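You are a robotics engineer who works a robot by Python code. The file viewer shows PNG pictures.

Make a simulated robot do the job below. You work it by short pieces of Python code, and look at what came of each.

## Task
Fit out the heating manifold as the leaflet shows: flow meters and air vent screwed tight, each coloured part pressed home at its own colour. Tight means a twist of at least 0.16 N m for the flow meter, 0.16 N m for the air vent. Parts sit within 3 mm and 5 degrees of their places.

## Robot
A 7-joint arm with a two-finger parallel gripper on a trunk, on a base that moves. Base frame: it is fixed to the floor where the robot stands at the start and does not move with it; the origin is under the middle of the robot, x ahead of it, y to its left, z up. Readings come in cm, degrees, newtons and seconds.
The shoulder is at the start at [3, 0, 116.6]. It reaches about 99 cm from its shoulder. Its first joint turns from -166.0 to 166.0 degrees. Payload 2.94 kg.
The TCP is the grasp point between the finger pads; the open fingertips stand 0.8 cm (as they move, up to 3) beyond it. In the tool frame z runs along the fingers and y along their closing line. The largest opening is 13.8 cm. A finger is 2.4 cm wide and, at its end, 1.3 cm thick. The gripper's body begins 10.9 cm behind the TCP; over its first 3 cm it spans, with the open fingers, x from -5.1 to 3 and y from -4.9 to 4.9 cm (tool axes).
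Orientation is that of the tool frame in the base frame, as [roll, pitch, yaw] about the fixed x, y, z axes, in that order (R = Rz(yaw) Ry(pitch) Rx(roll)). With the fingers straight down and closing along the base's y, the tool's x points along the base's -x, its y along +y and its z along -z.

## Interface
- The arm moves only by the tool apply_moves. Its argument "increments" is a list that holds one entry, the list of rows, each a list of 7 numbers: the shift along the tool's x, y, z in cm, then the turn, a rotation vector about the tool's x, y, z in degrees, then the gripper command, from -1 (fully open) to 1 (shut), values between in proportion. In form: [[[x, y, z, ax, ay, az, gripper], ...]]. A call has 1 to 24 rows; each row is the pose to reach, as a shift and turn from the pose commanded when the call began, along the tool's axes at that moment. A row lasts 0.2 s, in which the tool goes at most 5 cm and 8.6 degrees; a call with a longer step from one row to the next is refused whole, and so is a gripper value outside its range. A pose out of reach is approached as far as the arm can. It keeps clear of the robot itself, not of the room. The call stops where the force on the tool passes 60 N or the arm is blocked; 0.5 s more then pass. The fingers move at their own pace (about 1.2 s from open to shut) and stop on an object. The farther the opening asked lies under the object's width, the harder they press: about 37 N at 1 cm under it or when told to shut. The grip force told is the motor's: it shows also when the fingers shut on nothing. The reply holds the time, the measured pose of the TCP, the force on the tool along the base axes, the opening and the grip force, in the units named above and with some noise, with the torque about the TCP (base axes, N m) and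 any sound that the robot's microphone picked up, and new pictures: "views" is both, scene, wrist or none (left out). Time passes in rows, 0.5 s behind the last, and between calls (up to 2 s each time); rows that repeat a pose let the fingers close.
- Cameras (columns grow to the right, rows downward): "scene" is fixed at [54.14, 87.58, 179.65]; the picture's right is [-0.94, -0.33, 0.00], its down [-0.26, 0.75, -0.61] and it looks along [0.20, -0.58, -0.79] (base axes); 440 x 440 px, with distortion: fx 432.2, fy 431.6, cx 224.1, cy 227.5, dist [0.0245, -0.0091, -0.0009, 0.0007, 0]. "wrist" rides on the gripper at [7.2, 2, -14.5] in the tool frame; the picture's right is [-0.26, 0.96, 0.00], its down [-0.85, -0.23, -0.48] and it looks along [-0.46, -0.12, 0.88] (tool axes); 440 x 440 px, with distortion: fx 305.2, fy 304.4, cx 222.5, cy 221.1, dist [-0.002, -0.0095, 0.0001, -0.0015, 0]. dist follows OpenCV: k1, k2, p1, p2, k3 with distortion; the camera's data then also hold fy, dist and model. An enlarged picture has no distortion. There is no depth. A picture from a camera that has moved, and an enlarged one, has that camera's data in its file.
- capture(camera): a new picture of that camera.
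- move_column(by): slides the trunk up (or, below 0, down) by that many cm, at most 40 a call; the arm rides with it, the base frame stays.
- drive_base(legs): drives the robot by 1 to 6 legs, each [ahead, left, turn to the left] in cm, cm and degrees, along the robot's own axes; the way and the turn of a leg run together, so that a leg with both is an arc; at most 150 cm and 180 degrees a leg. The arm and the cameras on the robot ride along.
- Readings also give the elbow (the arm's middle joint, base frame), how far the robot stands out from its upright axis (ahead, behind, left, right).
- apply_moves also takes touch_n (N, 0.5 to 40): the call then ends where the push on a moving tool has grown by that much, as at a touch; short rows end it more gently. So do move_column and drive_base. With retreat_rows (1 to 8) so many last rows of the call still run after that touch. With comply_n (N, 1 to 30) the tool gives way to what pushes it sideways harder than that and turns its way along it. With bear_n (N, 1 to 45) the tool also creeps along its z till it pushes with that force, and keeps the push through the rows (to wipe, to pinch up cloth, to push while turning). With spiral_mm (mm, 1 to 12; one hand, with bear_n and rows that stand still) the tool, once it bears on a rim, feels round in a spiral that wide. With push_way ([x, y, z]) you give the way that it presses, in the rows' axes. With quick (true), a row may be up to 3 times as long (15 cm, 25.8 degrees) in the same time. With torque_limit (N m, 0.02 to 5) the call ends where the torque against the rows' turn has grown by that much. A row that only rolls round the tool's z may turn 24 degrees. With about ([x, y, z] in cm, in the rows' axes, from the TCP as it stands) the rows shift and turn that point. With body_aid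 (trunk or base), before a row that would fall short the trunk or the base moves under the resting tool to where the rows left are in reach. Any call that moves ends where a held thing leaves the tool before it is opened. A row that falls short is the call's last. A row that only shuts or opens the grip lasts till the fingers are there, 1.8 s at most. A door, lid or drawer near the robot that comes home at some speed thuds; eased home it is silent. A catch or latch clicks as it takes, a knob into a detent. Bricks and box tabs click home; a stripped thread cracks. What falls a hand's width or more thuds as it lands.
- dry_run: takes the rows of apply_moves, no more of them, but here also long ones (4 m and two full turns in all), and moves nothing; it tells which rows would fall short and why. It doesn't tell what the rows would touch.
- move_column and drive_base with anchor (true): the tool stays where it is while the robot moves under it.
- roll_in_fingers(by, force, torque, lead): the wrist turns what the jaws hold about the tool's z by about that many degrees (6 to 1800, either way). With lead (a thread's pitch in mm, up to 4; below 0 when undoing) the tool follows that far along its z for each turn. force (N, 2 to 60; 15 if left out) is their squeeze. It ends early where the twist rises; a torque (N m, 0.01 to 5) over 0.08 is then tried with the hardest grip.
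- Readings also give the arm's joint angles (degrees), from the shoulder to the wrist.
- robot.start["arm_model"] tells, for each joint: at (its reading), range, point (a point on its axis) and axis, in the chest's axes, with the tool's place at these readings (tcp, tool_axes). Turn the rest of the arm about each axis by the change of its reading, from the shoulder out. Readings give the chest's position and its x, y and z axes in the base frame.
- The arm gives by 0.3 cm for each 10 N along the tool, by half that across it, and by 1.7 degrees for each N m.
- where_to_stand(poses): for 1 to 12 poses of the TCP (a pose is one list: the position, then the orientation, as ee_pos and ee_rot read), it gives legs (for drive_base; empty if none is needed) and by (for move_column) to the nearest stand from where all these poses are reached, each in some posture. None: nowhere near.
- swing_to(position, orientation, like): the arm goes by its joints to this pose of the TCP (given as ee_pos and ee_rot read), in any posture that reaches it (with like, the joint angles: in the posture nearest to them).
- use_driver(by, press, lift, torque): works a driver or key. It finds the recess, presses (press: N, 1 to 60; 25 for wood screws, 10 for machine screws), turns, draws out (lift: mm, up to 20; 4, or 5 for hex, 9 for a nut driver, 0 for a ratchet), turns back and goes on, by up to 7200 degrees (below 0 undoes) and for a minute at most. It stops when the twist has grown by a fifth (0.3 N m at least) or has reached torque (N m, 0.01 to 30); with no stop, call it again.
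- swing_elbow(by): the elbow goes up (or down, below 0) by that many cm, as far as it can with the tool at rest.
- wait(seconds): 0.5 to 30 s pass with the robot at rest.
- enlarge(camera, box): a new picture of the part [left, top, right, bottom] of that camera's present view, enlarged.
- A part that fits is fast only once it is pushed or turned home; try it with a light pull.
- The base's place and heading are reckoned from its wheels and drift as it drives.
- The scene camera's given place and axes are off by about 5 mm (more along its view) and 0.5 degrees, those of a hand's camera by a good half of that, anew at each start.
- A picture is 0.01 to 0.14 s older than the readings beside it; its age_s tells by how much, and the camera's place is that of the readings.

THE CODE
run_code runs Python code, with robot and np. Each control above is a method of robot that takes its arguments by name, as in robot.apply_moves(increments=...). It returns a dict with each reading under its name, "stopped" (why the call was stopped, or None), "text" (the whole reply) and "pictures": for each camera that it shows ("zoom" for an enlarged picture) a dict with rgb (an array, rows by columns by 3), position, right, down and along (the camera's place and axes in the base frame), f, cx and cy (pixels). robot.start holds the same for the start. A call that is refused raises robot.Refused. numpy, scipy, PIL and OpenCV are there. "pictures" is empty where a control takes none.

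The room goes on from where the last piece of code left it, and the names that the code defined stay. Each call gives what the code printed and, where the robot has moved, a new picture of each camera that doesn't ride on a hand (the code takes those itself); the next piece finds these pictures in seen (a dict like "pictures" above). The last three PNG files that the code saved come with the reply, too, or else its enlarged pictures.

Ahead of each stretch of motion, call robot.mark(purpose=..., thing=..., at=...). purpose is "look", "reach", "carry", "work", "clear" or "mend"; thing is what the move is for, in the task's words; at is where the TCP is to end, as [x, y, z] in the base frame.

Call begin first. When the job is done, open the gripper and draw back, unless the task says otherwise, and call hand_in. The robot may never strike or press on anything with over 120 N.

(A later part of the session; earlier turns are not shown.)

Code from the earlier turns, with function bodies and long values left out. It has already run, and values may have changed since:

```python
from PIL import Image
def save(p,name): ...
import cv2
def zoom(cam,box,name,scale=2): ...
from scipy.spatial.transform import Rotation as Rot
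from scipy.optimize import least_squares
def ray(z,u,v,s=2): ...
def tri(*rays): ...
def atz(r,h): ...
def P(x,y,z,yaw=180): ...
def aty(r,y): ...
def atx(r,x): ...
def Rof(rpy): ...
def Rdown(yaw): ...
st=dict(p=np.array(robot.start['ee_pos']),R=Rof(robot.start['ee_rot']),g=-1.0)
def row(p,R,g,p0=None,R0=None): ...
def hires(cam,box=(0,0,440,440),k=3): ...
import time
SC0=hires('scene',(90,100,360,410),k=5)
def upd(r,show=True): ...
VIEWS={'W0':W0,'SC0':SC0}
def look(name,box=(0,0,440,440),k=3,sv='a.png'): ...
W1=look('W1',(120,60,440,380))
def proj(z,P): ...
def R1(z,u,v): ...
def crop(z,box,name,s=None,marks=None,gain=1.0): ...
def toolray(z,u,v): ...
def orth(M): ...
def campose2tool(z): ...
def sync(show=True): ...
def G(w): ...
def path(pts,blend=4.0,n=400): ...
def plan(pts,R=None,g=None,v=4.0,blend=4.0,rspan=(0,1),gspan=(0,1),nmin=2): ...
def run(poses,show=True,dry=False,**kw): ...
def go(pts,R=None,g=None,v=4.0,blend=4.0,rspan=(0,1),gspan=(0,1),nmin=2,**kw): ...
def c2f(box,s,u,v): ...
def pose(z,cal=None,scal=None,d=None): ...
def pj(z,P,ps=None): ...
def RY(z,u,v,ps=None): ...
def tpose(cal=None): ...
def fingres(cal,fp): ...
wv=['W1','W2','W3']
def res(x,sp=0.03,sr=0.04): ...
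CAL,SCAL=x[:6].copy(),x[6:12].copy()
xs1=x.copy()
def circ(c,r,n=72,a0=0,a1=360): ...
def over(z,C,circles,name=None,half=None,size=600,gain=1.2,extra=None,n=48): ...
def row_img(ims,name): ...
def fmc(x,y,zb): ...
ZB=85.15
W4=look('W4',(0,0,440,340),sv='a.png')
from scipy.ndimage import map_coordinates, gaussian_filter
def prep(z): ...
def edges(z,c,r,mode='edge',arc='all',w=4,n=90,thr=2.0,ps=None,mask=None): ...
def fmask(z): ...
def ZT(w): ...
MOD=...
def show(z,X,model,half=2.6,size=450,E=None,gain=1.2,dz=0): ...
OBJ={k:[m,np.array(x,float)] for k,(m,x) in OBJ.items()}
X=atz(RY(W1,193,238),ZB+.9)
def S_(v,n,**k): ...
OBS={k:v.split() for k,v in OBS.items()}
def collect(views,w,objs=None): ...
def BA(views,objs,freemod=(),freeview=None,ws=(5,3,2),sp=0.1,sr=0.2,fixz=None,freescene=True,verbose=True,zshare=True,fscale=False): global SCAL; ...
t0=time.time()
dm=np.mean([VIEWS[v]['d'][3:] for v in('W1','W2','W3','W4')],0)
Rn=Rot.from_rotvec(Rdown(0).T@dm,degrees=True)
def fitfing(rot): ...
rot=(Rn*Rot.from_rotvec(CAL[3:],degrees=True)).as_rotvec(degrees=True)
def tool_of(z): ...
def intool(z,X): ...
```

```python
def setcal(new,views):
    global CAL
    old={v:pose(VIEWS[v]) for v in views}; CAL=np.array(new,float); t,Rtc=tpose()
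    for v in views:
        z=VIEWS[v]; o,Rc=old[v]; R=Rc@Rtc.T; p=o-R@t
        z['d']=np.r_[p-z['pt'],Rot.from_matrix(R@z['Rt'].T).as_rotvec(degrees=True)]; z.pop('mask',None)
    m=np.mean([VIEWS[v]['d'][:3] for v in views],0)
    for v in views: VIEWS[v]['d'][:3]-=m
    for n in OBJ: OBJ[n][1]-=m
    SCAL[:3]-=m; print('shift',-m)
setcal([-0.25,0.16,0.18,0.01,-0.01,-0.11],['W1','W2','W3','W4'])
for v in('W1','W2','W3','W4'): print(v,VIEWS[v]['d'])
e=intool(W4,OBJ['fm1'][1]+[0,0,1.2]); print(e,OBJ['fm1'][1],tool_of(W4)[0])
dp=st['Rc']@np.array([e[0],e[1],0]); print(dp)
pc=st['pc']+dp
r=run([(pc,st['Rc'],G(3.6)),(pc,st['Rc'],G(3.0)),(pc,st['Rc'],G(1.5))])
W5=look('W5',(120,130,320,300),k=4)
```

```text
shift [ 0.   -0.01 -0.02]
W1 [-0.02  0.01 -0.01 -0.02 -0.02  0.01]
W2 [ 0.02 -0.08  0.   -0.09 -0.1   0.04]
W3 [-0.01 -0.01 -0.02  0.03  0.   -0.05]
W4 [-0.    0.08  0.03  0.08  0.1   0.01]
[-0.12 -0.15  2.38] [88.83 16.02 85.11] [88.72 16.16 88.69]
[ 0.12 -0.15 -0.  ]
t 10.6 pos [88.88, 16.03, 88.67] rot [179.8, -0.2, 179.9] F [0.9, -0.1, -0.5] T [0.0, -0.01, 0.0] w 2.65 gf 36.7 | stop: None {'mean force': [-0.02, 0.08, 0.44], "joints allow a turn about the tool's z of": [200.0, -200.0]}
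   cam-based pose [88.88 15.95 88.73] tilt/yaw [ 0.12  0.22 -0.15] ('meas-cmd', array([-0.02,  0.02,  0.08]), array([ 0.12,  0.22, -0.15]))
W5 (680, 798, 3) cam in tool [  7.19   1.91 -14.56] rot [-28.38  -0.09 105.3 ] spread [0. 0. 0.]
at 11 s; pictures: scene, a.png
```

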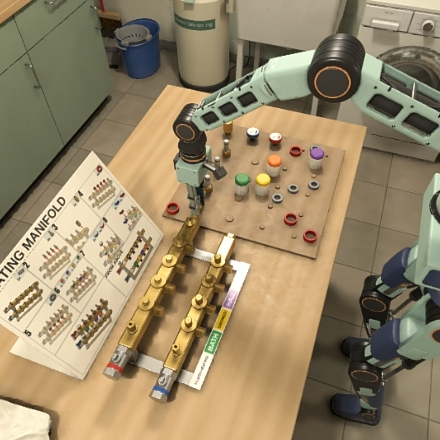

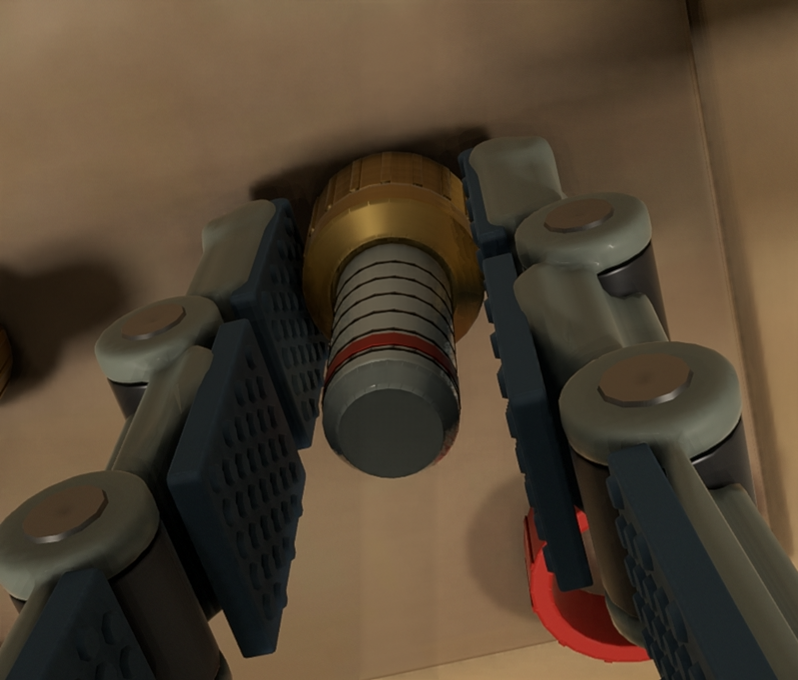

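```python
MOD['fseat']=dict(fl=[0,1.7,'dark',(60,180)],top=[1.0,0.6,'in',(0,80)])
for n,uv in dict(f4=(448,704),f3=(396,800),f2=(340,904),f1=(282,1015)).items():
    X=atz(RY(SC0,*uv),93.6); OBJ[n]=['fseat',X]; print(n,X,np.linalg.norm(X[:2]-[26.1,13.9]))
print(atz(RY(SC0,501,607),93.6),OBJ['vseat'])
row_img([S_('SC0',n,half=2.4) for n in('f4','f3','f2','f1')],'a.png')
for n in('f4','f1'):
    X=OBJ[n][1]
    print(n,robot.dry_run(increments=[[row([88.8,16,102],Rdown(0),1,st['pc'],st['Rc']),row([X[0],X[1],102],Rdown(0),1,st['pc'],st['Rc']),row([X[0],X[1],97],Rdown(0),1,st['pc'],st['Rc'])]])['text'])
```

```text
f4 [86.25 33.12 93.6 ] 63.14765421618496
f3 [86.32 39.12 93.6 ] 65.28917802126267
f2 [86.38 45.19 93.6 ] 67.91666131523344
f1 [86.36 51.21 93.6 ] 70.8763688302784
[86.15 26.63 93.6 ] ['vseat', array([86.17, 26.65, 93.6 ])]
f4 every row is in reach
f1 every row is in reach
at 11 s; pictures: scene, a.png
```

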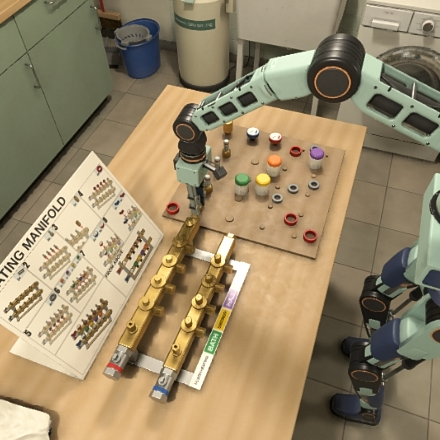

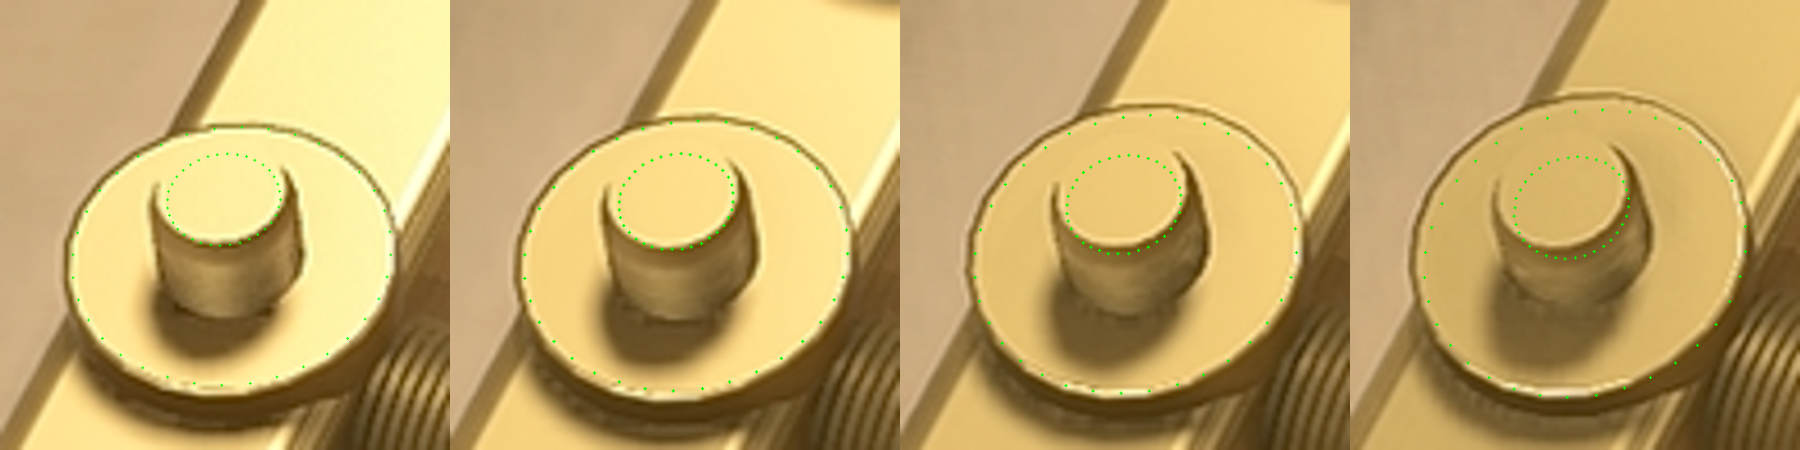

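```python
MOD['fseat']=dict(fl=[0,1.77,'dark',(0,180)],top=[1.05,0.63,'in',(0,80)])
X=OBJ['f4'][1]
robot.mark(purpose='carry',thing='flow meter',at=[X[0],X[1],97.2])
p=st['pc']
r=go([[p[0],p[1],102],[X[0],X[1],101.5]],Rdown(0),blend=5)
W6=look('W6',(0,0,440,340))
```

```text
t 13.0 pos [86.11, 33.26, 101.38] rot [179.9, -0.3, 179.9] F [-0.1, 0.1, -0.5] T [-0.03, 0.01, -0.01] w 2.65 gf 36.9 | stop: None {"joints allow a turn about the tool's z of": [180.0, -210.0]}
   cam-based pose [ 86.25  33.2  101.33] tilt/yaw [ 0.21  0.13 -0.09] ('meas-cmd', array([-0.01,  0.08, -0.17]), array([ 0.21,  0.13, -0.09]))
W6 (1023, 1322, 3) cam in tool [  7.11   1.87 -14.43] rot [-28.52   0.15 105.24] spread [0. 0. 0.]
at 13 s; pictures: scene, a.png
```

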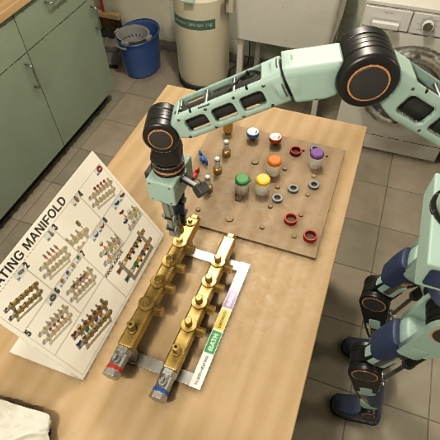

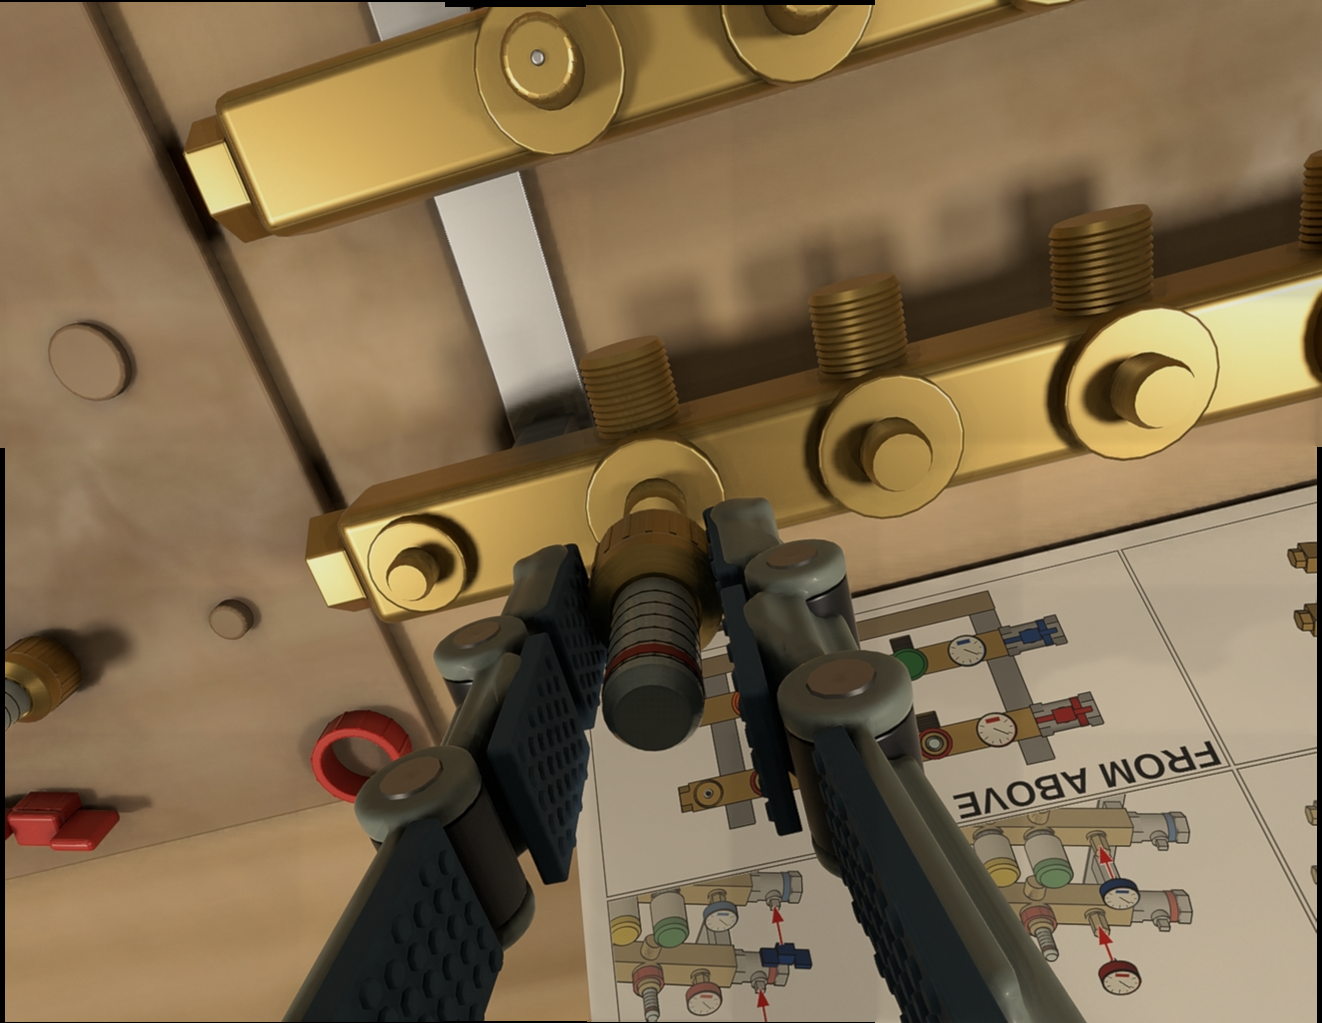

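```python
pin,_=tri(RY(SC0,638,778),RY(W6,537,58)); fl,_2=tri(RY(SC0,638,804),RY(W6,550,68)); print(pin,_,fl,_2)
MOD['aseat']=dict(fl=[0,1.77,'dark',(0,180)],pin=[pin[2]-fl[2],0.12,'in','all'])
for n,uv in dict(a4=(638,804),a3=(594,902),a2=(545,1008),a1=(493,1121)).items():
    X=atz(RY(SC0,*uv),fl[2]); OBJ[n]=['aseat',X]; print(n,X)
MOD['aseat'].pop('pin')
OBS['SC0']+=['f4','f3','f2','f1','a4','a3','a2','a1']; OBS['W6']='f4 f3 f2 vseat a4 a3 rr1'.split(); OBS['W2']+=[]
BA(list(OBS),[n for n in OBJ],freemod=['fseat','aseat','vseat'],ws=(7,4,3,2))
row_img([S_('W6',n,half=2.4) for n in('vseat','f4','f3','f2')],'a.png')
```

```text
[76.31 33.25 92.28] [0.04, 0.04] [76.31 33.3  90.06] [0.02, 0.02]
a4 [76.3  33.29 90.06]
a3 [76.32 39.23 90.06]
a2 [76.4  45.26 90.06]
a1 [76.47 51.26 90.06]
SC0 [ 0.24  0.08 -0.07  0.14 -0.24  0.59] med 0.25
W1 [-0.02  0.03 -0.02 -0.04 -0.04 -0.01] med 0.25
W2 [ 0.03 -0.08 -0.01 -0.1  -0.12  0.03] med 0.23
W3 [ 0.01 -0.   -0.04 -0.01 -0.02 -0.07] med 0.25
W4 [ 0.02  0.07  0.01  0.06  0.07 -0.01] med 0.29
W6 [-0.04 -0.02  0.06 -0.09 -0.    0.01] med 0.25
fm1 [88.85 16.01 85.09] [0.05 0.05 0.05] {}
fm2 [88.88  8.01 85.08] [0.05 0.05 0.05] {}
fm3 [88.91  0.   85.09] [0.05 0.05 0.05] {}
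fm4 [88.94 -8.   85.08] [0.06 0.05 0.05] {}
rr1 [95.57 18.4  85.09] [0.05 0.05 0.05] {}
g1 [68.77  4.51 85.08] [0.05 0.05 0.05] {}
g2 [65.42 -0.68 85.08] [0.05 0.05 0.05] {}
g3 [60.03 -4.17 85.09] [0.05 0.06 0.05] {}
rr2 [ 68.69 -16.32  85.07] [0.06 0.05 0.05] {}
rr3 [63.14 10.94 85.09] [0.05 0.05 0.05] {}
rth [ 75.98 -18.05  85.09] [0.06 0.05 0.05] {}
bth [ 83.48 -18.03  85.09] [0.06 0.05 0.05] {}
green [79.6   4.56 85.07] [0.05 0.05 0.05] {}
yellow [73.92  2.64 85.09] [0.05 0.05 0.05] {}
orange [72.97 -5.97 85.09] [0.05 0.05 0.05] {}
purple [ 61.8  -13.21  85.1 ] [0.06 0.06 0.05] {}
vseat [86.19 26.65 93.59] [0.05 0.05 0.05] {}
rr4 [56.75 14.89 85.09] [0.05 0.06 0.06] {}
g4 [ 63.12 -19.42  85.08] [0.06 0.06 0.06] {}
f4 [86.29 33.12 93.47] [0.06 0.05 0.06] {}
f3 [86.37 39.11 93.46] [0.06 0.05 0.06] {}
f2 [86.44 45.12 93.47] [0.06 0.05 0.07] {}
f1 [86.38 51.26 93.79] [0.17 0.18 0.4 ] {}
a4 [76.28 33.24 89.95] [0.06 0.05 0.07] {}
a3 [76.35 39.23 89.95] [0.06 0.05 0.07] {}
a2 [76.38 45.33 90.15] [0.13 0.23 0.49] {}
a1 [76.44 51.36 90.23] [0.13 0.19 0.47] {}
fseat {'fl': [0.0, 1.79], 'top': [1.27, 0.68]}
aseat {'fl': [0.0, 1.79]}
vseat {'fl': [0.0, 1.27], 'top': [0.99, 0.47]}
at 13 s; pictures: a.png
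```

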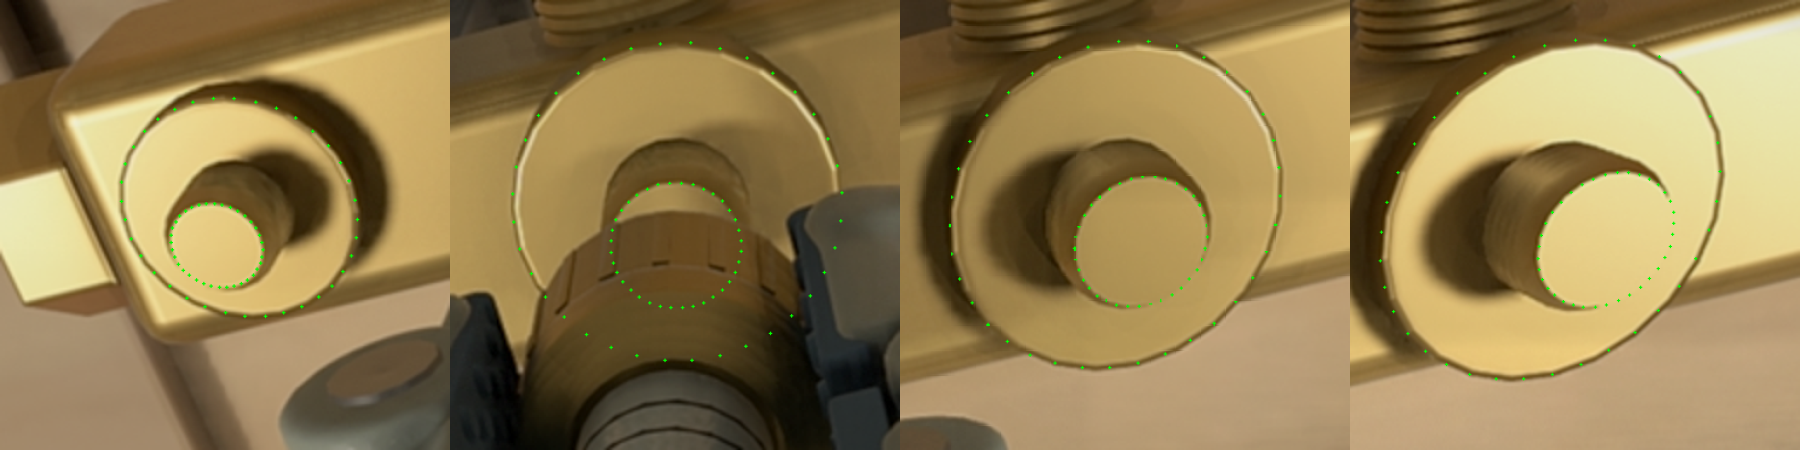

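```python
OBJ['f1'][1]=2*OBJ['f2'][1]-OBJ['f3'][1]; OBJ['a2'][1]=2*OBJ['a3'][1]-OBJ['a4'][1]; OBJ['a1'][1]=3*OBJ['a3'][1]-2*OBJ['a4'][1]
im=prep(W4).mean(2); X=OBJ['fm1'][1]; az=np.degrees(np.arctan2(*(pose(W4)[0]-X)[[1,0]]))
hs=np.arange(2.3,6,0.02); L=[]
for h in hs:
    q=pj(W4,circ(X+[0,0,h],0.8,30,az-50,az+50)); L.append(map_coordinates(im,[q[:,1],q[:,0]],order=1).mean())
L=np.array(L); from scipy.signal import find_peaks
pk=hs[find_peaks(-L,prominence=8)[0]]; print(pk)
for i,h in enumerate(pk[:4]): MOD['fm']['s%d'%i]=[float(h),0.8,'dark',(0,75)]
BA(list(OBS),['fm1','fm2','fm3','fm4'],freemod=['fm'],freeview=[],ws=(2,2))
def fitone(z,model,X0,ws=(6,3,2),freez=False,tilt=False,held=False,rings=None,usemask=True,sz=0.1):
    """fit one round thing in one view; held: axes of the tool (z flipped), else the base's"""
    if held:
        t,Rtc=tpose(); F=np.diag([-1.,1,-1]); ps0=(F@t,F@Rtc); X=F@np.array(X0,float)
    else: ps0=pose(z); X=np.array(X0,float)
    Z0=X[2]; tl=np.zeros(2); m=fmask(z) if usemask else None
    def PS(X,tl):
        Rt=Rot.from_rotvec([tl[0],tl[1],0],degrees=True).as_matrix(); return (Rt.T@(ps0[0]-X),Rt.T@ps0[1])
    for w in ws:
        E=[(h,r)+edges(z,np.array([0,0,h]),r,mode,arc,w,ps=PS(X,tl),mask=m) for k,(h,r,mode,arc) in MOD[model].items() if rings is None or k in rings]
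        def f(x,raw=False):
            rr=np.concatenate([((pj(z,np.array([0,0,h])+r*u,PS(x[:3],x[3:]))-e)*nn).sum(1) for h,r,u,nn,e in E if len(u)])
            if raw: return rr
            return np.r_[np.sign(rr)*np.sqrt(np.log1p((rr/0.8)**2))*0.5,(x[2]-Z0)/(sz if freez else 0.002),x[3:]/(3 if tilt else 0.01)]
        s=least_squares(f,np.r_[X,tl]); X,tl=s.x[:3],s.x[3:]
    rr=f(s.x,True); info=dict(n=len(rr),med=round(float(np.median(np.abs(rr))),2),tilt=tl.round(2))
    pp=np.vstack([pj(z,circ([0,0,v[0]],v[1],40),PS(X,tl)) for v in MOD[model].values()]); c=(pp.min(0)+pp.max(0))/2; h=max(pp.max(0)-pp.min(0))*0.62
    a=cv2.resize(crop(z,(c[0]-h,c[1]-h,c[0]+h,c[1]+h),None,max(1,int(round(300/h))),pp,1.4),(600,600),interpolation=cv2.INTER_AREA)
    return (F@X if held else X),info,a
ims=[]
for z in (W5,W6):
    h,info,a=fitone(z,'fm',[0,0,3.58],held=True); print(h,info); ims.append(a)
h2,info,a=fitone(W6,'fm',[0,0,3.58],held=True,tilt=True); print(h2,info); ims.append(a)
row_img(ims,'a.png')
print('seat in tool',intool(W6,OBJ['f4'][1]+[0,0,1.27]), tool_of(W6)[0], Rot.from_matrix(tool_of(W6)[1]@Rdown(0).T).as_rotvec(degrees=True))
```

```text
[3.04 3.56 4.06 4.56 5.06 5.44]
SC0  med 0.25
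W1  med 0.25
W2  med 0.25
W3  med 0.25
W4  med 0.25
W6  med 0.25
fm1 [88.86 16.01 85.1 ] [0.01 0.   0.02] {}
fm2 [88.89  8.   85.09] [0.   0.   0.02] {}
fm3 [88.92  0.   85.09] [0.01 0.01 0.02] {}
fm4 [88.94 -8.   85.08] [0.01 0.01 0.02] {}
fm {'bot': [0.0, 1.33], 'sh': [1.95, 1.32], 'cap': [5.86, 0.77], 's0': [3.01, 0.81], 's1': [3.52, 0.81], 's2': [4.02, 0.81], 's3': [4.52, 0.81]}
[-0.03  0.01  3.58] {'n': 190, 'med': 0.23, 'tilt': array([-0., -0.])}
[-0.03  0.01  3.58] {'n': 187, 'med': 0.22, 'tilt': array([-0., -0.])}
[-0.05 -0.01  3.58] {'n': 191, 'med': 0.22, 'tilt': array([-0.15, -0.29])}
seat in tool [-0.1  -0.07  6.65] [ 86.21  33.18 101.39] [ 0.11  0.12 -0.07]
at 13 s; pictures: a.png
```

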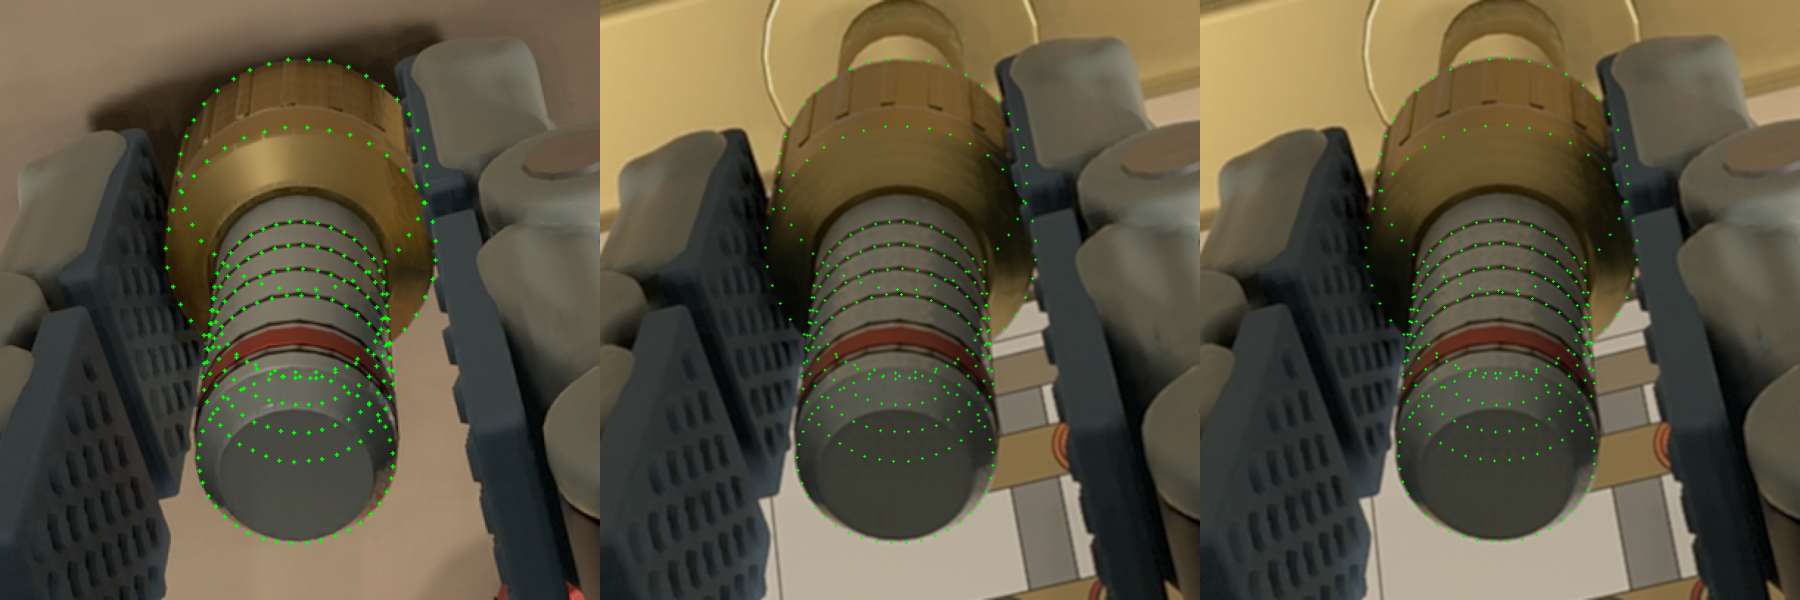

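```python
def lower(d_tool,fast,slow,step=0.15,touch=5,g=None,**kw):
    """sideways correction d_tool on the way, 'fast' cm down in long rows, then up to 'slow' cm in short rows"""
    p0,R=st['pc'].copy(),st['Rc']; g=st['g'] if g is None else g
    dxy=R@np.array([d_tool[0],d_tool[1],0]); dxy[2]=0
    n=int(np.ceil(fast/0.5)); ps=[]
    for i in range(1,n+1): ps.append((p0+dxy*min(1,i/max(1,n*0.6))+[0,0,-fast*i/n],R,g))
    m=min(24-n,int(np.ceil(slow/step)))
    for i in range(1,m+1): ps.append((p0+dxy+[0,0,-fast-slow*i/m],R,g))
    r=run(ps,touch_n=touch,**kw); st['aim']=p0+dxy; return r
r=lower([-0.07,-0.08],2.7,1.8)
print(r['text'])
W7=look('W7',(120,100,340,300),k=4)
```

```text
t 16.9 pos [86.27, 33.09, 97.72] rot [179.8, -0.2, 179.9] F [0.0, -0.1, 0.5] T [0.03, -0.01, -0.01] w 2.65 gf 37.2 | stop: stopped in row 17: the force on the tool changed by as much as was asked; the commanded pose now lies on the row's line, as far along as the tool got {"joints allow a turn about the tool's z of": [180.0, -210.0], 'stopped in row 17': "the force on the tool changed by as much as was asked; the commanded pose now lies on the row's line, as far along as the tool got"}
   cam-based pose [86.33 33.08 97.71] tilt/yaw [ 0.18  0.25 -0.05] ('meas-cmd', array([0.01, 0.04, 0.71]), array([ 0.18,  0.25, -0.05]))
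t: 16.9
ee_pos: [86.27, 33.09, 97.72]
ee_rot: [179.8, -0.2, 179.9]
ft_force: [0.0, -0.1, 0.5]
ft_torque: [0.03, -0.01, -0.01]
width: 2.65
gripper_force: 37.2
joint angles: [-17.9, 54.5, -0.8, 66.0, 1.0, 59.6, 17.3]
elbow: [55.91, 23.73, 139.52]
joints allow a turn about the tool's z of: [180.0, -210.0]
trunk travel left (down, up): [-43.7, 1.7]
robot x, y, heading: [23.09, 13.81, 0.2]
stands out: [68.3, 28.3, 28.3, 28.3]
chest position: [23.15, 13.92, 121.66]
chest axes: [[1.0, 0.0038, 0.0], [-0.0038, 1.0, 0.0], [0.0, 0.0, 1.0]]
stopped in row 17: the force on the tool changed by as much as was asked; the commanded pose now lies on the row's line, as far along as the tool got
W7 (800, 879, 3) cam in tool [  7.13   1.95 -14.5 ] rot [-28.34  -0.03 105.2 ] spread [0. 0. 0.]
at 17 s; pictures: scene, a.png
```

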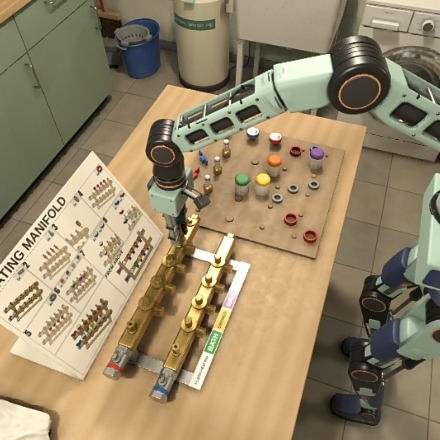

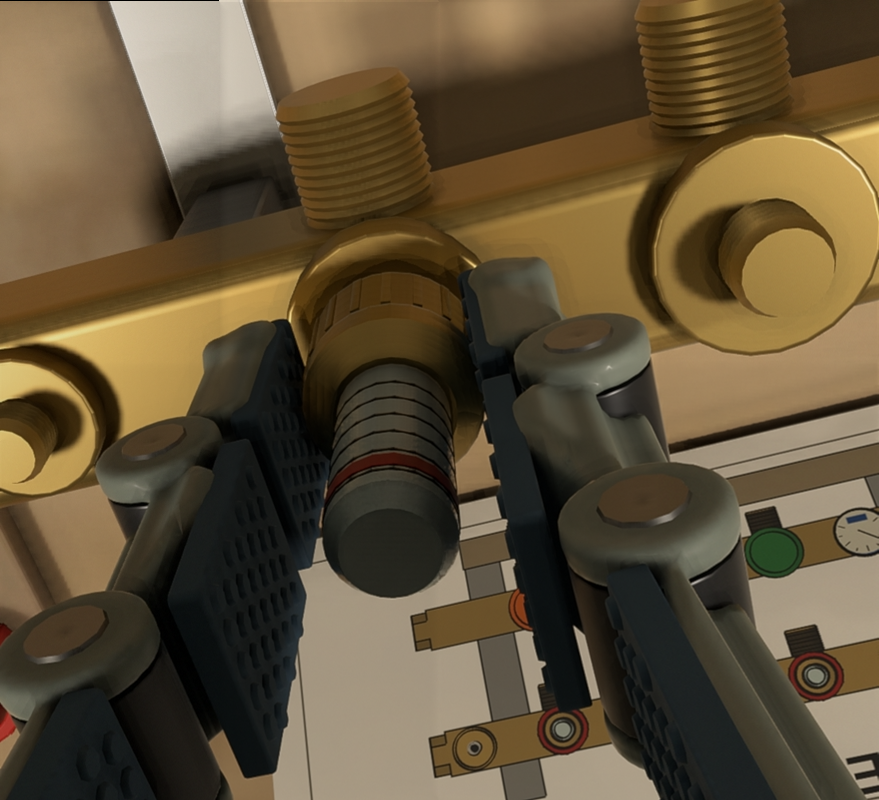

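```python
def Rz_t(a): return Rot.from_euler('z',a,degrees=True).as_matrix()
def twist(total,step=24,g=None,**kw):
    n=int(np.ceil(abs(total)/step)); p,R=st['pc'].copy(),st['Rc'].copy(); g=st['g'] if g is None else g
    rows=[[0,0,0,0,0,float(total*i/n),g] for i in range(1,n+1)]
    r=upd(robot.apply_moves(increments=[rows],**kw)); st['g']=g
    st['Rc']=R@Rz_t(total); sync()
    if r['stopped']: st['Rc']=level(st['Rm'])
    st['pc']=np.array([p[0],p[1],st['pm'][2]]); return r
def yaw_of(R): return float(np.degrees(np.arctan2(-R[1,0],-R[0,0])))
def level(R): return Rdown(yaw_of(R))
st['pc']=np.array([st['aim'][0],st['aim'][1],st['pm'][2]]); st['Rc']=Rdown(0)
robot.mark(purpose='work',thing='flow meter',at=[86.3,33.1,97.1])
r=twist(160,step=20,bear_n=5,torque_limit=0.12)
print(r['text'])
W8=look('W8',(0,0,440,340))
```

```text
t 18.9 pos [86.32, 33.17, 97.65] rot [-179.9, -0.3, 20.0] F [2.4, 2.5, 2.2] T [0.05, -0.13, 0.02] w 2.65 gf 36.7 | stop: None {"joints allow a turn about the tool's z of": [20.0, -360.0]}
   cam-based pose [86.44 33.12 97.45] tilt/yaw [  -0.16    0.41 -160.11] ('meas-cmd', array([ 0.12,  0.07, -0.26]), array([ 0.29, -0.33, -0.11]))
t: 18.9
ee_pos: [86.32, 33.17, 97.65]
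ee_rot: [-179.9, -0.3, 20.0]
ft_force: [2.4, 2.5, 2.2]
ft_torque: [0.05, -0.13, 0.02]
width: 2.65
gripper_force: 36.7
joint angles: [-34.8, 58.7, -33.3, 66.5, 31.9, 63.1, 160.7]
elbow: [53.47, 30.49, 137.88]
joints allow a turn about the tool's z of: [20.0, -360.0]
trunk travel left (down, up): [-43.7, 1.7]
robot x, y, heading: [23.09, 13.81, 0.2]
stands out: [72.9, 28.3, 28.3, 28.3]
chest position: [23.16, 13.94, 121.66]
chest axes: [[1.0, 0.0038, 0.0], [-0.0038, 1.0, -0.0002], [0.0, 0.0002, 1.0]]
W8 (1023, 1322, 3) cam in tool [  7.26   2.08 -14.32] rot [-28.29  -0.08 105.36] spread [0. 0. 0.]
at 19 s; pictures: scene, a.png
```

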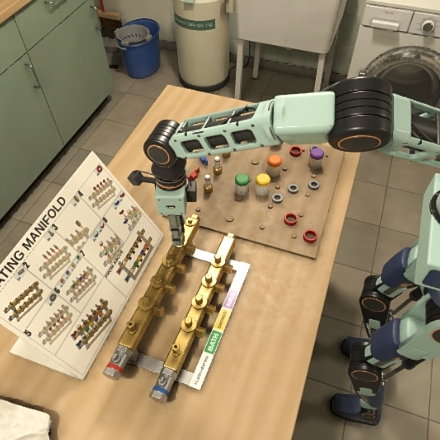

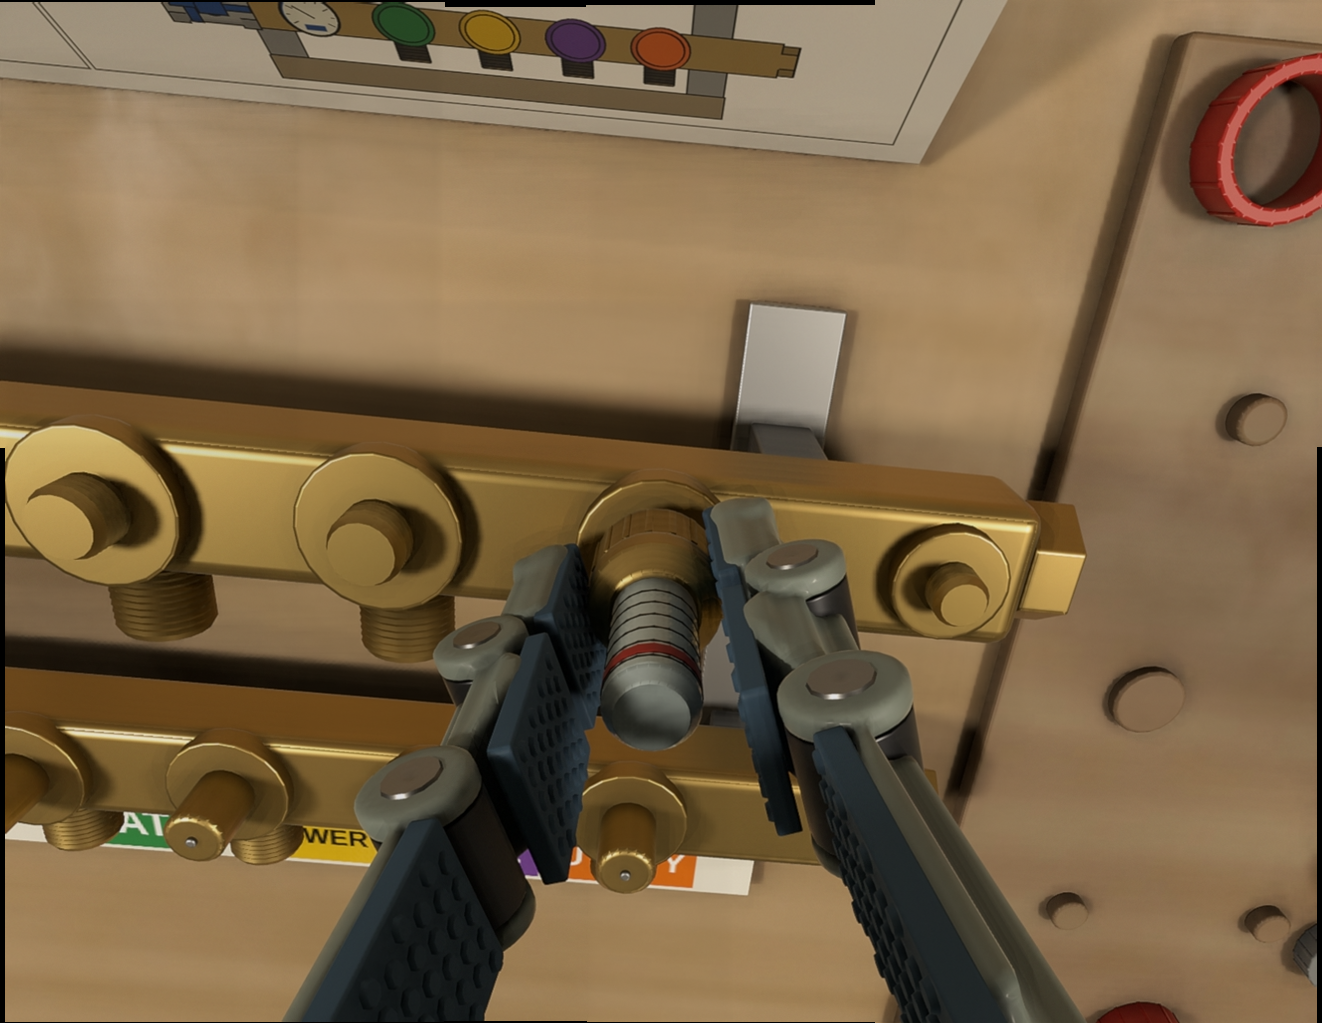

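```python
def locate(vn,objs,ws=(8,4,2),sp=0.5,sr=0.12,d0=None):
    OBS[vn]=objs.split() if isinstance(objs,str) else list(objs); z=VIEWS[vn]
    if d0 is not None: z['d']=np.array(d0,float)
    BA([vn],[],ws=ws,sp=sp,sr=sr); p,R=tool_of(z)
    print('  tool by sight',p,'tilt',Rot.from_matrix(R@level(R).T).as_rotvec(degrees=True)[:2],'yaw',round(yaw_of(R),2)); return p,R
locate('W7','f4 f3 vseat'); locate('W8','f3 f2 vseat a3 rr1')
for z in(W7,W8):
    h,info,a=fitone(z,'fm',[0,0,3.58],held=True); p,R=tool_of(z); print(h,info,'nut base',p+R@h)
print(OBJ['f4'])
```

```text
W7 [-0.04  0.02 -0.04  0.01 -0.01 -0.02] med 0.24
  tool by sight [86.28 33.1  97.67] tilt [0.19 0.23] yaw -0.06
W8 [-0.18 -0.    0.12 -0.02 -0.11 -0.18] med 0.5
  tool by sight [86.26 33.11 97.58] tilt [ 0.26 -0.44] yaw -160.29
[-0.02  0.01  3.58] {'n': 185, 'med': 0.22, 'tilt': array([-0., -0.])} nut base [86.29 33.12 94.09]
[-0.02 -0.01  3.58] {'n': 189, 'med': 0.23, 'tilt': array([ 0., -0.])} nut base [86.27 33.13 94.  ]
['fseat', array([86.29, 33.12, 93.47])]
at 19 s; pictures: none, as the robot has not moved
```

```python
r=upd(robot.roll_in_fingers(by=1300,lead=2.0,torque=0.22)); print(r['text']); sync()
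W9=look('W9',(0,0,440,340))
```

```text
t 86.5 pos [86.37, 33.06, 97.16] rot [179.9, -0.9, 176.0] F [0.9, -0.7, -0.4] T [0.01, -0.02, 0.01] w 3.95 gf 0.1 | stop: the twist at the wrist rose to the torque asked for {'mean force': [0.2, 0.11, -0.15], 'fingers rolled': 904.0, 'strokes': 8}
t: 86.5
ee_pos: [86.37, 33.06, 97.16]
ee_rot: [179.9, -0.9, 176.0]
ft_force: [0.9, -0.7, -0.4]
mean force: [0.2, 0.11, -0.15]
ft_torque: [0.01, -0.02, 0.01]
width: 3.95
gripper_force: 0.1
joint angles: [-17.0, 55.7, 0.9, 64.8, -0.5, 60.4, 21.8]
elbow: [56.22, 23.44, 139.26]
trunk travel left (down, up): [-43.7, 1.7]
robot x, y, heading: [23.09, 13.81, 0.2]
stands out: [68.7, 28.3, 28.3, 28.3]
chest position: [23.15, 13.92, 121.66]
chest axes: [[1.0, 0.0038, 0.0], [-0.0038, 1.0, 0.0], [0.0, 0.0, 1.0]]
fingers rolled: 904.0
strokes: 8
stopped: the twist at the wrist rose to the torque asked for
   cam-based pose [86.36 33.13 97.2 ] tilt/yaw [-0.01  0.87 -3.85] ('meas-cmd', array([ 0.04,  0.09, -0.25]), array([  1.2 ,   0.19, 156.15]))
W9 (1023, 1322, 3) cam in tool [  7.23   2.04 -14.53] rot [-28.44  -0.1  105.1 ] spread [0. 0. 0.]
at 87 s; pictures: scene, a.png
```

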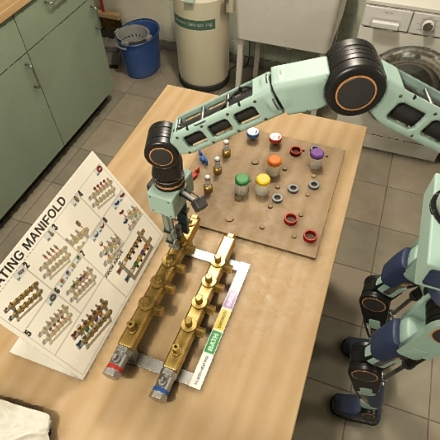

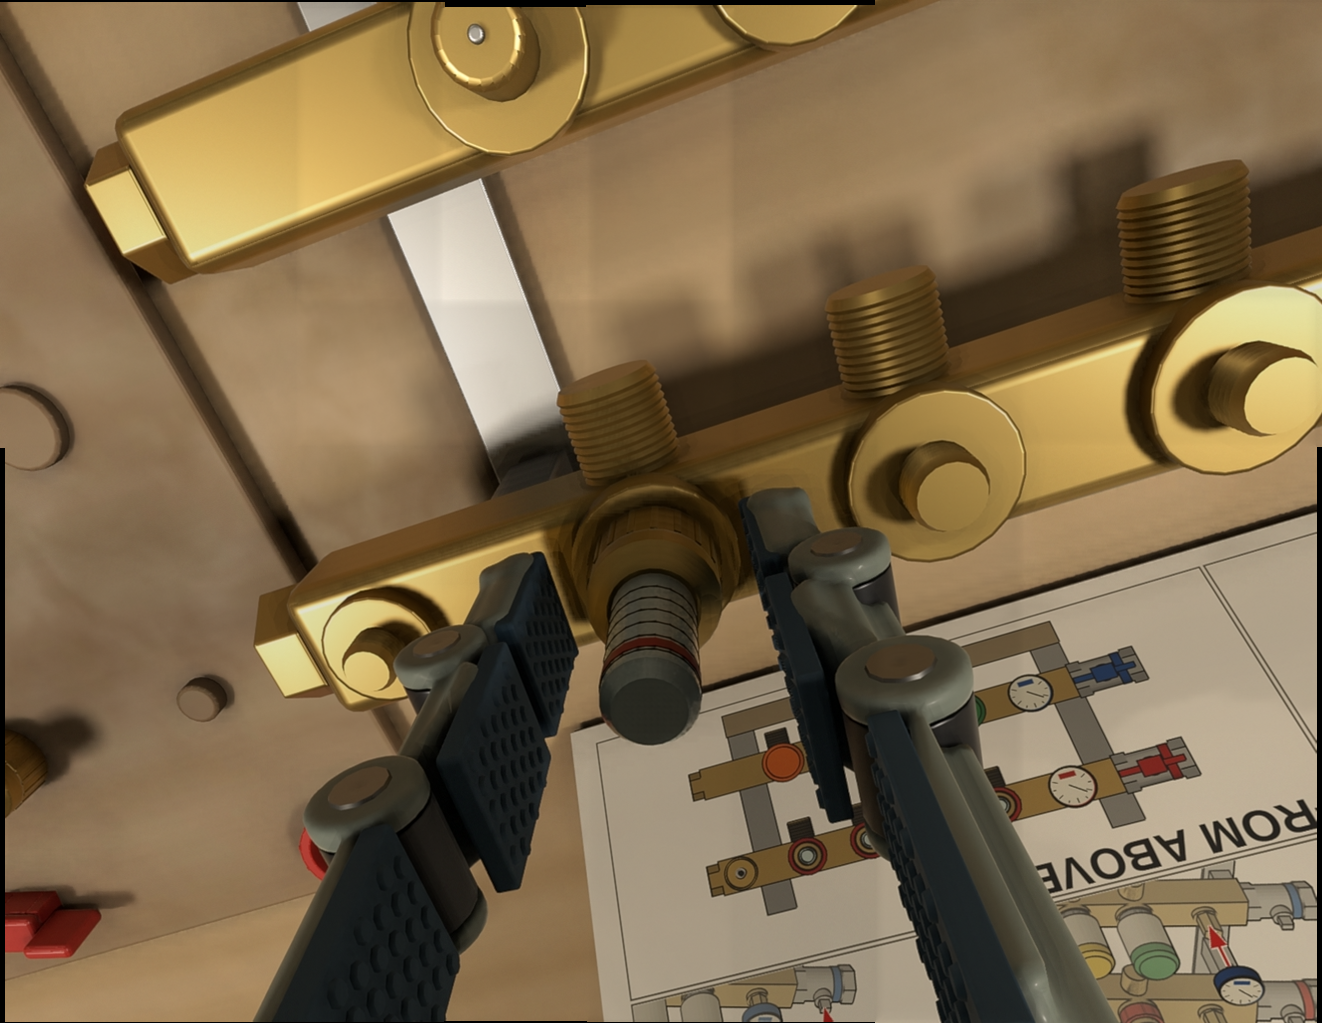

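```python
locate('W9','f3 f2 a4 f4')
X,info,a=fitone(W9,'fm',OBJ['f4'][1],freez=True,sz=0.5); print(X,info,OBJ['f4'][1])
Z=hires('scene',(140,200,228,288),k=5); X2,info,b=fitone(Z,'fm',OBJ['f4'][1],freez=True,sz=0.5); print(X2,info)
row_img([a,b],'a.png')
```

```text
W9 [ 0.01 -0.03 -0.07  0.01 -0.03  0.09] med 0.27
  tool by sight [86.37 33.11 97.13] tilt [0.06 0.84] yaw -3.75
[86.33 33.1  93.5 ] {'n': 227, 'med': 0.23, 'tilt': array([0., 0.])} [86.29 33.12 93.47]
[86.36 33.01 93.41] {'n': 189, 'med': 0.19, 'tilt': array([ 0., -0.])}
at 87 s; pictures: a.png
```

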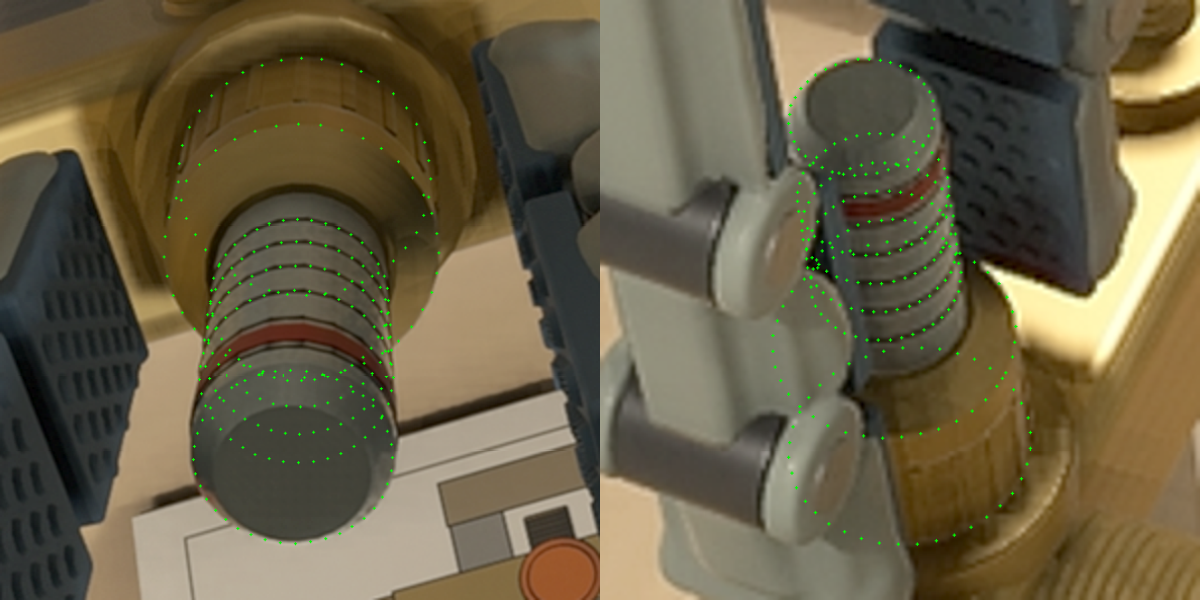

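```python
def resync(z=None):
    if z is not None and 'd' in z: st['pc'],st['Rc']=tool_of(z)
    else: sync(False); st['pc'],st['Rc']=st['pm'].copy(),st['Rm'].copy()
    st['g']=G(st['r']['width'])
resync(W9)
X=OBJ['fm2'][1]; p=st['pc']
robot.mark(purpose='clear',thing='flow meter',at=[p[0],p[1],105])
ps=plan([[p[0],p[1],107],[X[0],X[1],103],[X[0],X[1],92.0]],Rdown(0),G(4.2),blend=[3.2,5],rspan=(0.15,0.7),gspan=(0,0.2))
print(len(ps)); print(np.array([q[0] for q in ps]))
```

```text
15
[[ 86.37  33.11  97.68]
 [ 86.37  33.11  99.31]
 [ 86.37  33.11 102.04]
 [ 86.41  32.7  105.62]
 [ 86.75  29.3  106.39]
 [ 87.12  25.6  105.8 ]
 [ 87.49  21.91 105.22]
 [ 87.86  18.21 104.63]
 [ 88.23  14.52 104.04]
 [ 88.6   10.89 103.18]
 [ 88.85   8.41 100.51]
 [ 88.89   8.    96.9 ]
 [ 88.89   8.    94.18]
 [ 88.89   8.    92.54]
 [ 88.89   8.    92.  ]]
at 87 s; pictures: none, as the robot has not moved
```

```python
robot.mark(purpose='reach',thing='flow meter',at=[X[0],X[1],88.65])
r=run(ps)
NV=[10]
def peek(box=(110,100,330,300),k=3,sv=None):
    n='W%d'%NV[0]; NV[0]+=1; z=look(n,box,k,sv); z['name']=n; return z
def aim_at(z,name,ws=(9,4,2),**kw):
    """where a thing lies from the tool, by this picture alone (base axes)"""
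    mod,X0=OBJ[name]; X,info,a=fitone(z,mod,X0,ws=ws,**kw); p,R=tool_of(z)
    print(name,'seen at',X,'map',X0,info,'from tool',X-p); return X-p,a
z=peek(); d,a=aim_at(z,'fm2'); row_img([a],'a.png')
```

```text
t 89.8 pos [88.83, 7.95, 92.06] rot [179.9, 0.1, 179.6] F [-0.4, -0.1, -0.3] T [0.01, 0.01, -0.01] w 4.16 gf 0.0 | stop: None {"joints allow a turn about the tool's z of": [200.0, -190.0]}
   cam-based pose [88.85  7.96 92.  ] tilt/yaw [ 0.01 -0.06 -0.22] ('meas-cmd', array([-0.04, -0.05, -0.  ]), array([ 0.01, -0.06, -0.22]))
W10 (599, 658, 3) cam in tool [  7.18   1.96 -14.44] rot [-28.36  -0.09 105.08] spread [0. 0. 0.]
fm2 seen at [88.91  7.97 85.09] map [88.89  8.   85.09] {'n': 221, 'med': 0.22, 'tilt': array([-0., -0.])} from tool [ 0.06  0.01 -6.91]
at 90 s; pictures: scene, a.png
```

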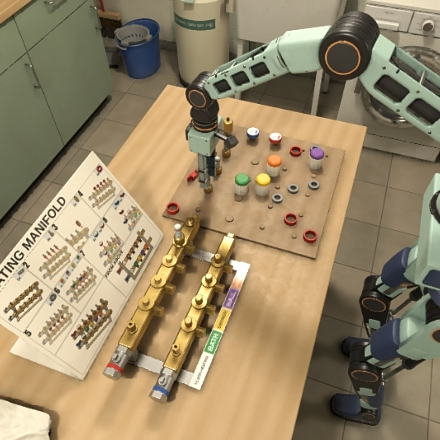

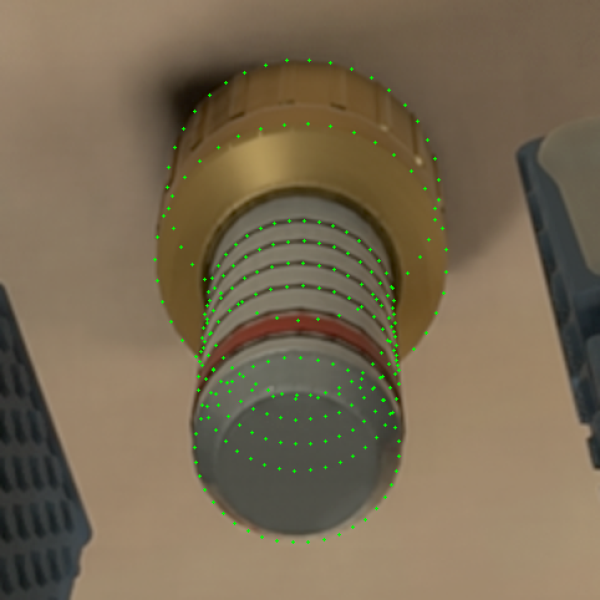

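```python
def grasp(d,hz,wclose,wpart):
    """go down so that the part's base lies hz beyond the TCP, and close"""
    tgt=st['pc']+d+[0,0,hz]; ps=plan([tgt],v=2.0,nmin=3); R=ps[-1][1]
    ps+= [(tgt,R,min(st['g'] if False else 1,G(wpart+0.6)) if G(wpart+0.6)>st['g'] else st['g']),(tgt,R,G(wclose))]
    return run(ps)
def held(model,hz,z=None,**kw):
    z=z or peek(); h,info,a=fitone(z,model,[0,0,hz],held=True,**kw); print('held',h,info); return h,a
r=grasp(d,3.58,1.5,2.65)
assert 2.5<r['width']<2.8
X=OBJ['f3'][1]; p=st['pc']
robot.mark(purpose='carry',thing='flow meter',at=[X[0],X[1],97.7])
r=go([[p[0],p[1],104.5],[X[0],X[1],106],[X[0],X[1],101.3]],Rdown(0),blend=[7,2.0])
z=peek((60,60,420,300),sv='b.png')
locate(z['name'],'f3 f2',ws=(7,4,2)); h,a=held('fm',3.58,z)
e=intool(z,OBJ['f3'][1]+[0,0,1.27])-h; print('to go',e)
row_img([a,cv2.resize(S_(z['name'],'f3'),(600,600))],'a.png')
```

```text
t 91.9 pos [88.91, 7.97, 88.75] rot [179.9, 0.0, 179.6] F [0.9, 0.7, 1.3] T [-0.01, 0.01, 0.0] w 2.65 gf 37.1 | stop: None {'mean force': [0.09, 0.33, 0.11], "joints allow a turn about the tool's z of": [200.0, -190.0]}
   cam-based pose [88.8   8.16 88.73] tilt/yaw [ 0.08 -0.01 -0.22] ('meas-cmd', array([-0.14,  0.15,  0.05]), array([ 0.08, -0.01, -0.22]))
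t 95.5 pos [86.3, 39.18, 101.3] rot [179.8, 0.1, 179.6] F [0.1, 0.7, 0.1] T [0.0, 0.01, -0.01] w 2.65 gf 36.5 | stop: None {"joints allow a turn about the tool's z of": [170.0, -220.0]}
   cam-based pose [ 86.3   39.12 101.34] tilt/yaw [ 0.03 -0.11 -0.35] ('meas-cmd', array([-0.07,  0.01,  0.04]), array([ 0.03, -0.11, -0.35]))
W11 (721, 1077, 3) cam in tool [  7.21   1.94 -14.54] rot [-28.43  -0.16 105.2 ] spread [0. 0. 0.]
W11 [ 0.03 -0.04 -0.01  0.01 -0.01  0.07] med 0.25
  tool by sight [ 86.33  39.08 101.33] tilt [ 0.04 -0.12] yaw -0.28
held [0.02 0.01 3.58] {'n': 174, 'med': 0.21, 'tilt': array([-0., -0.])}
to go [-0.04  0.01  3.02]
at 96 s; pictures: scene, b.png, a.png
```

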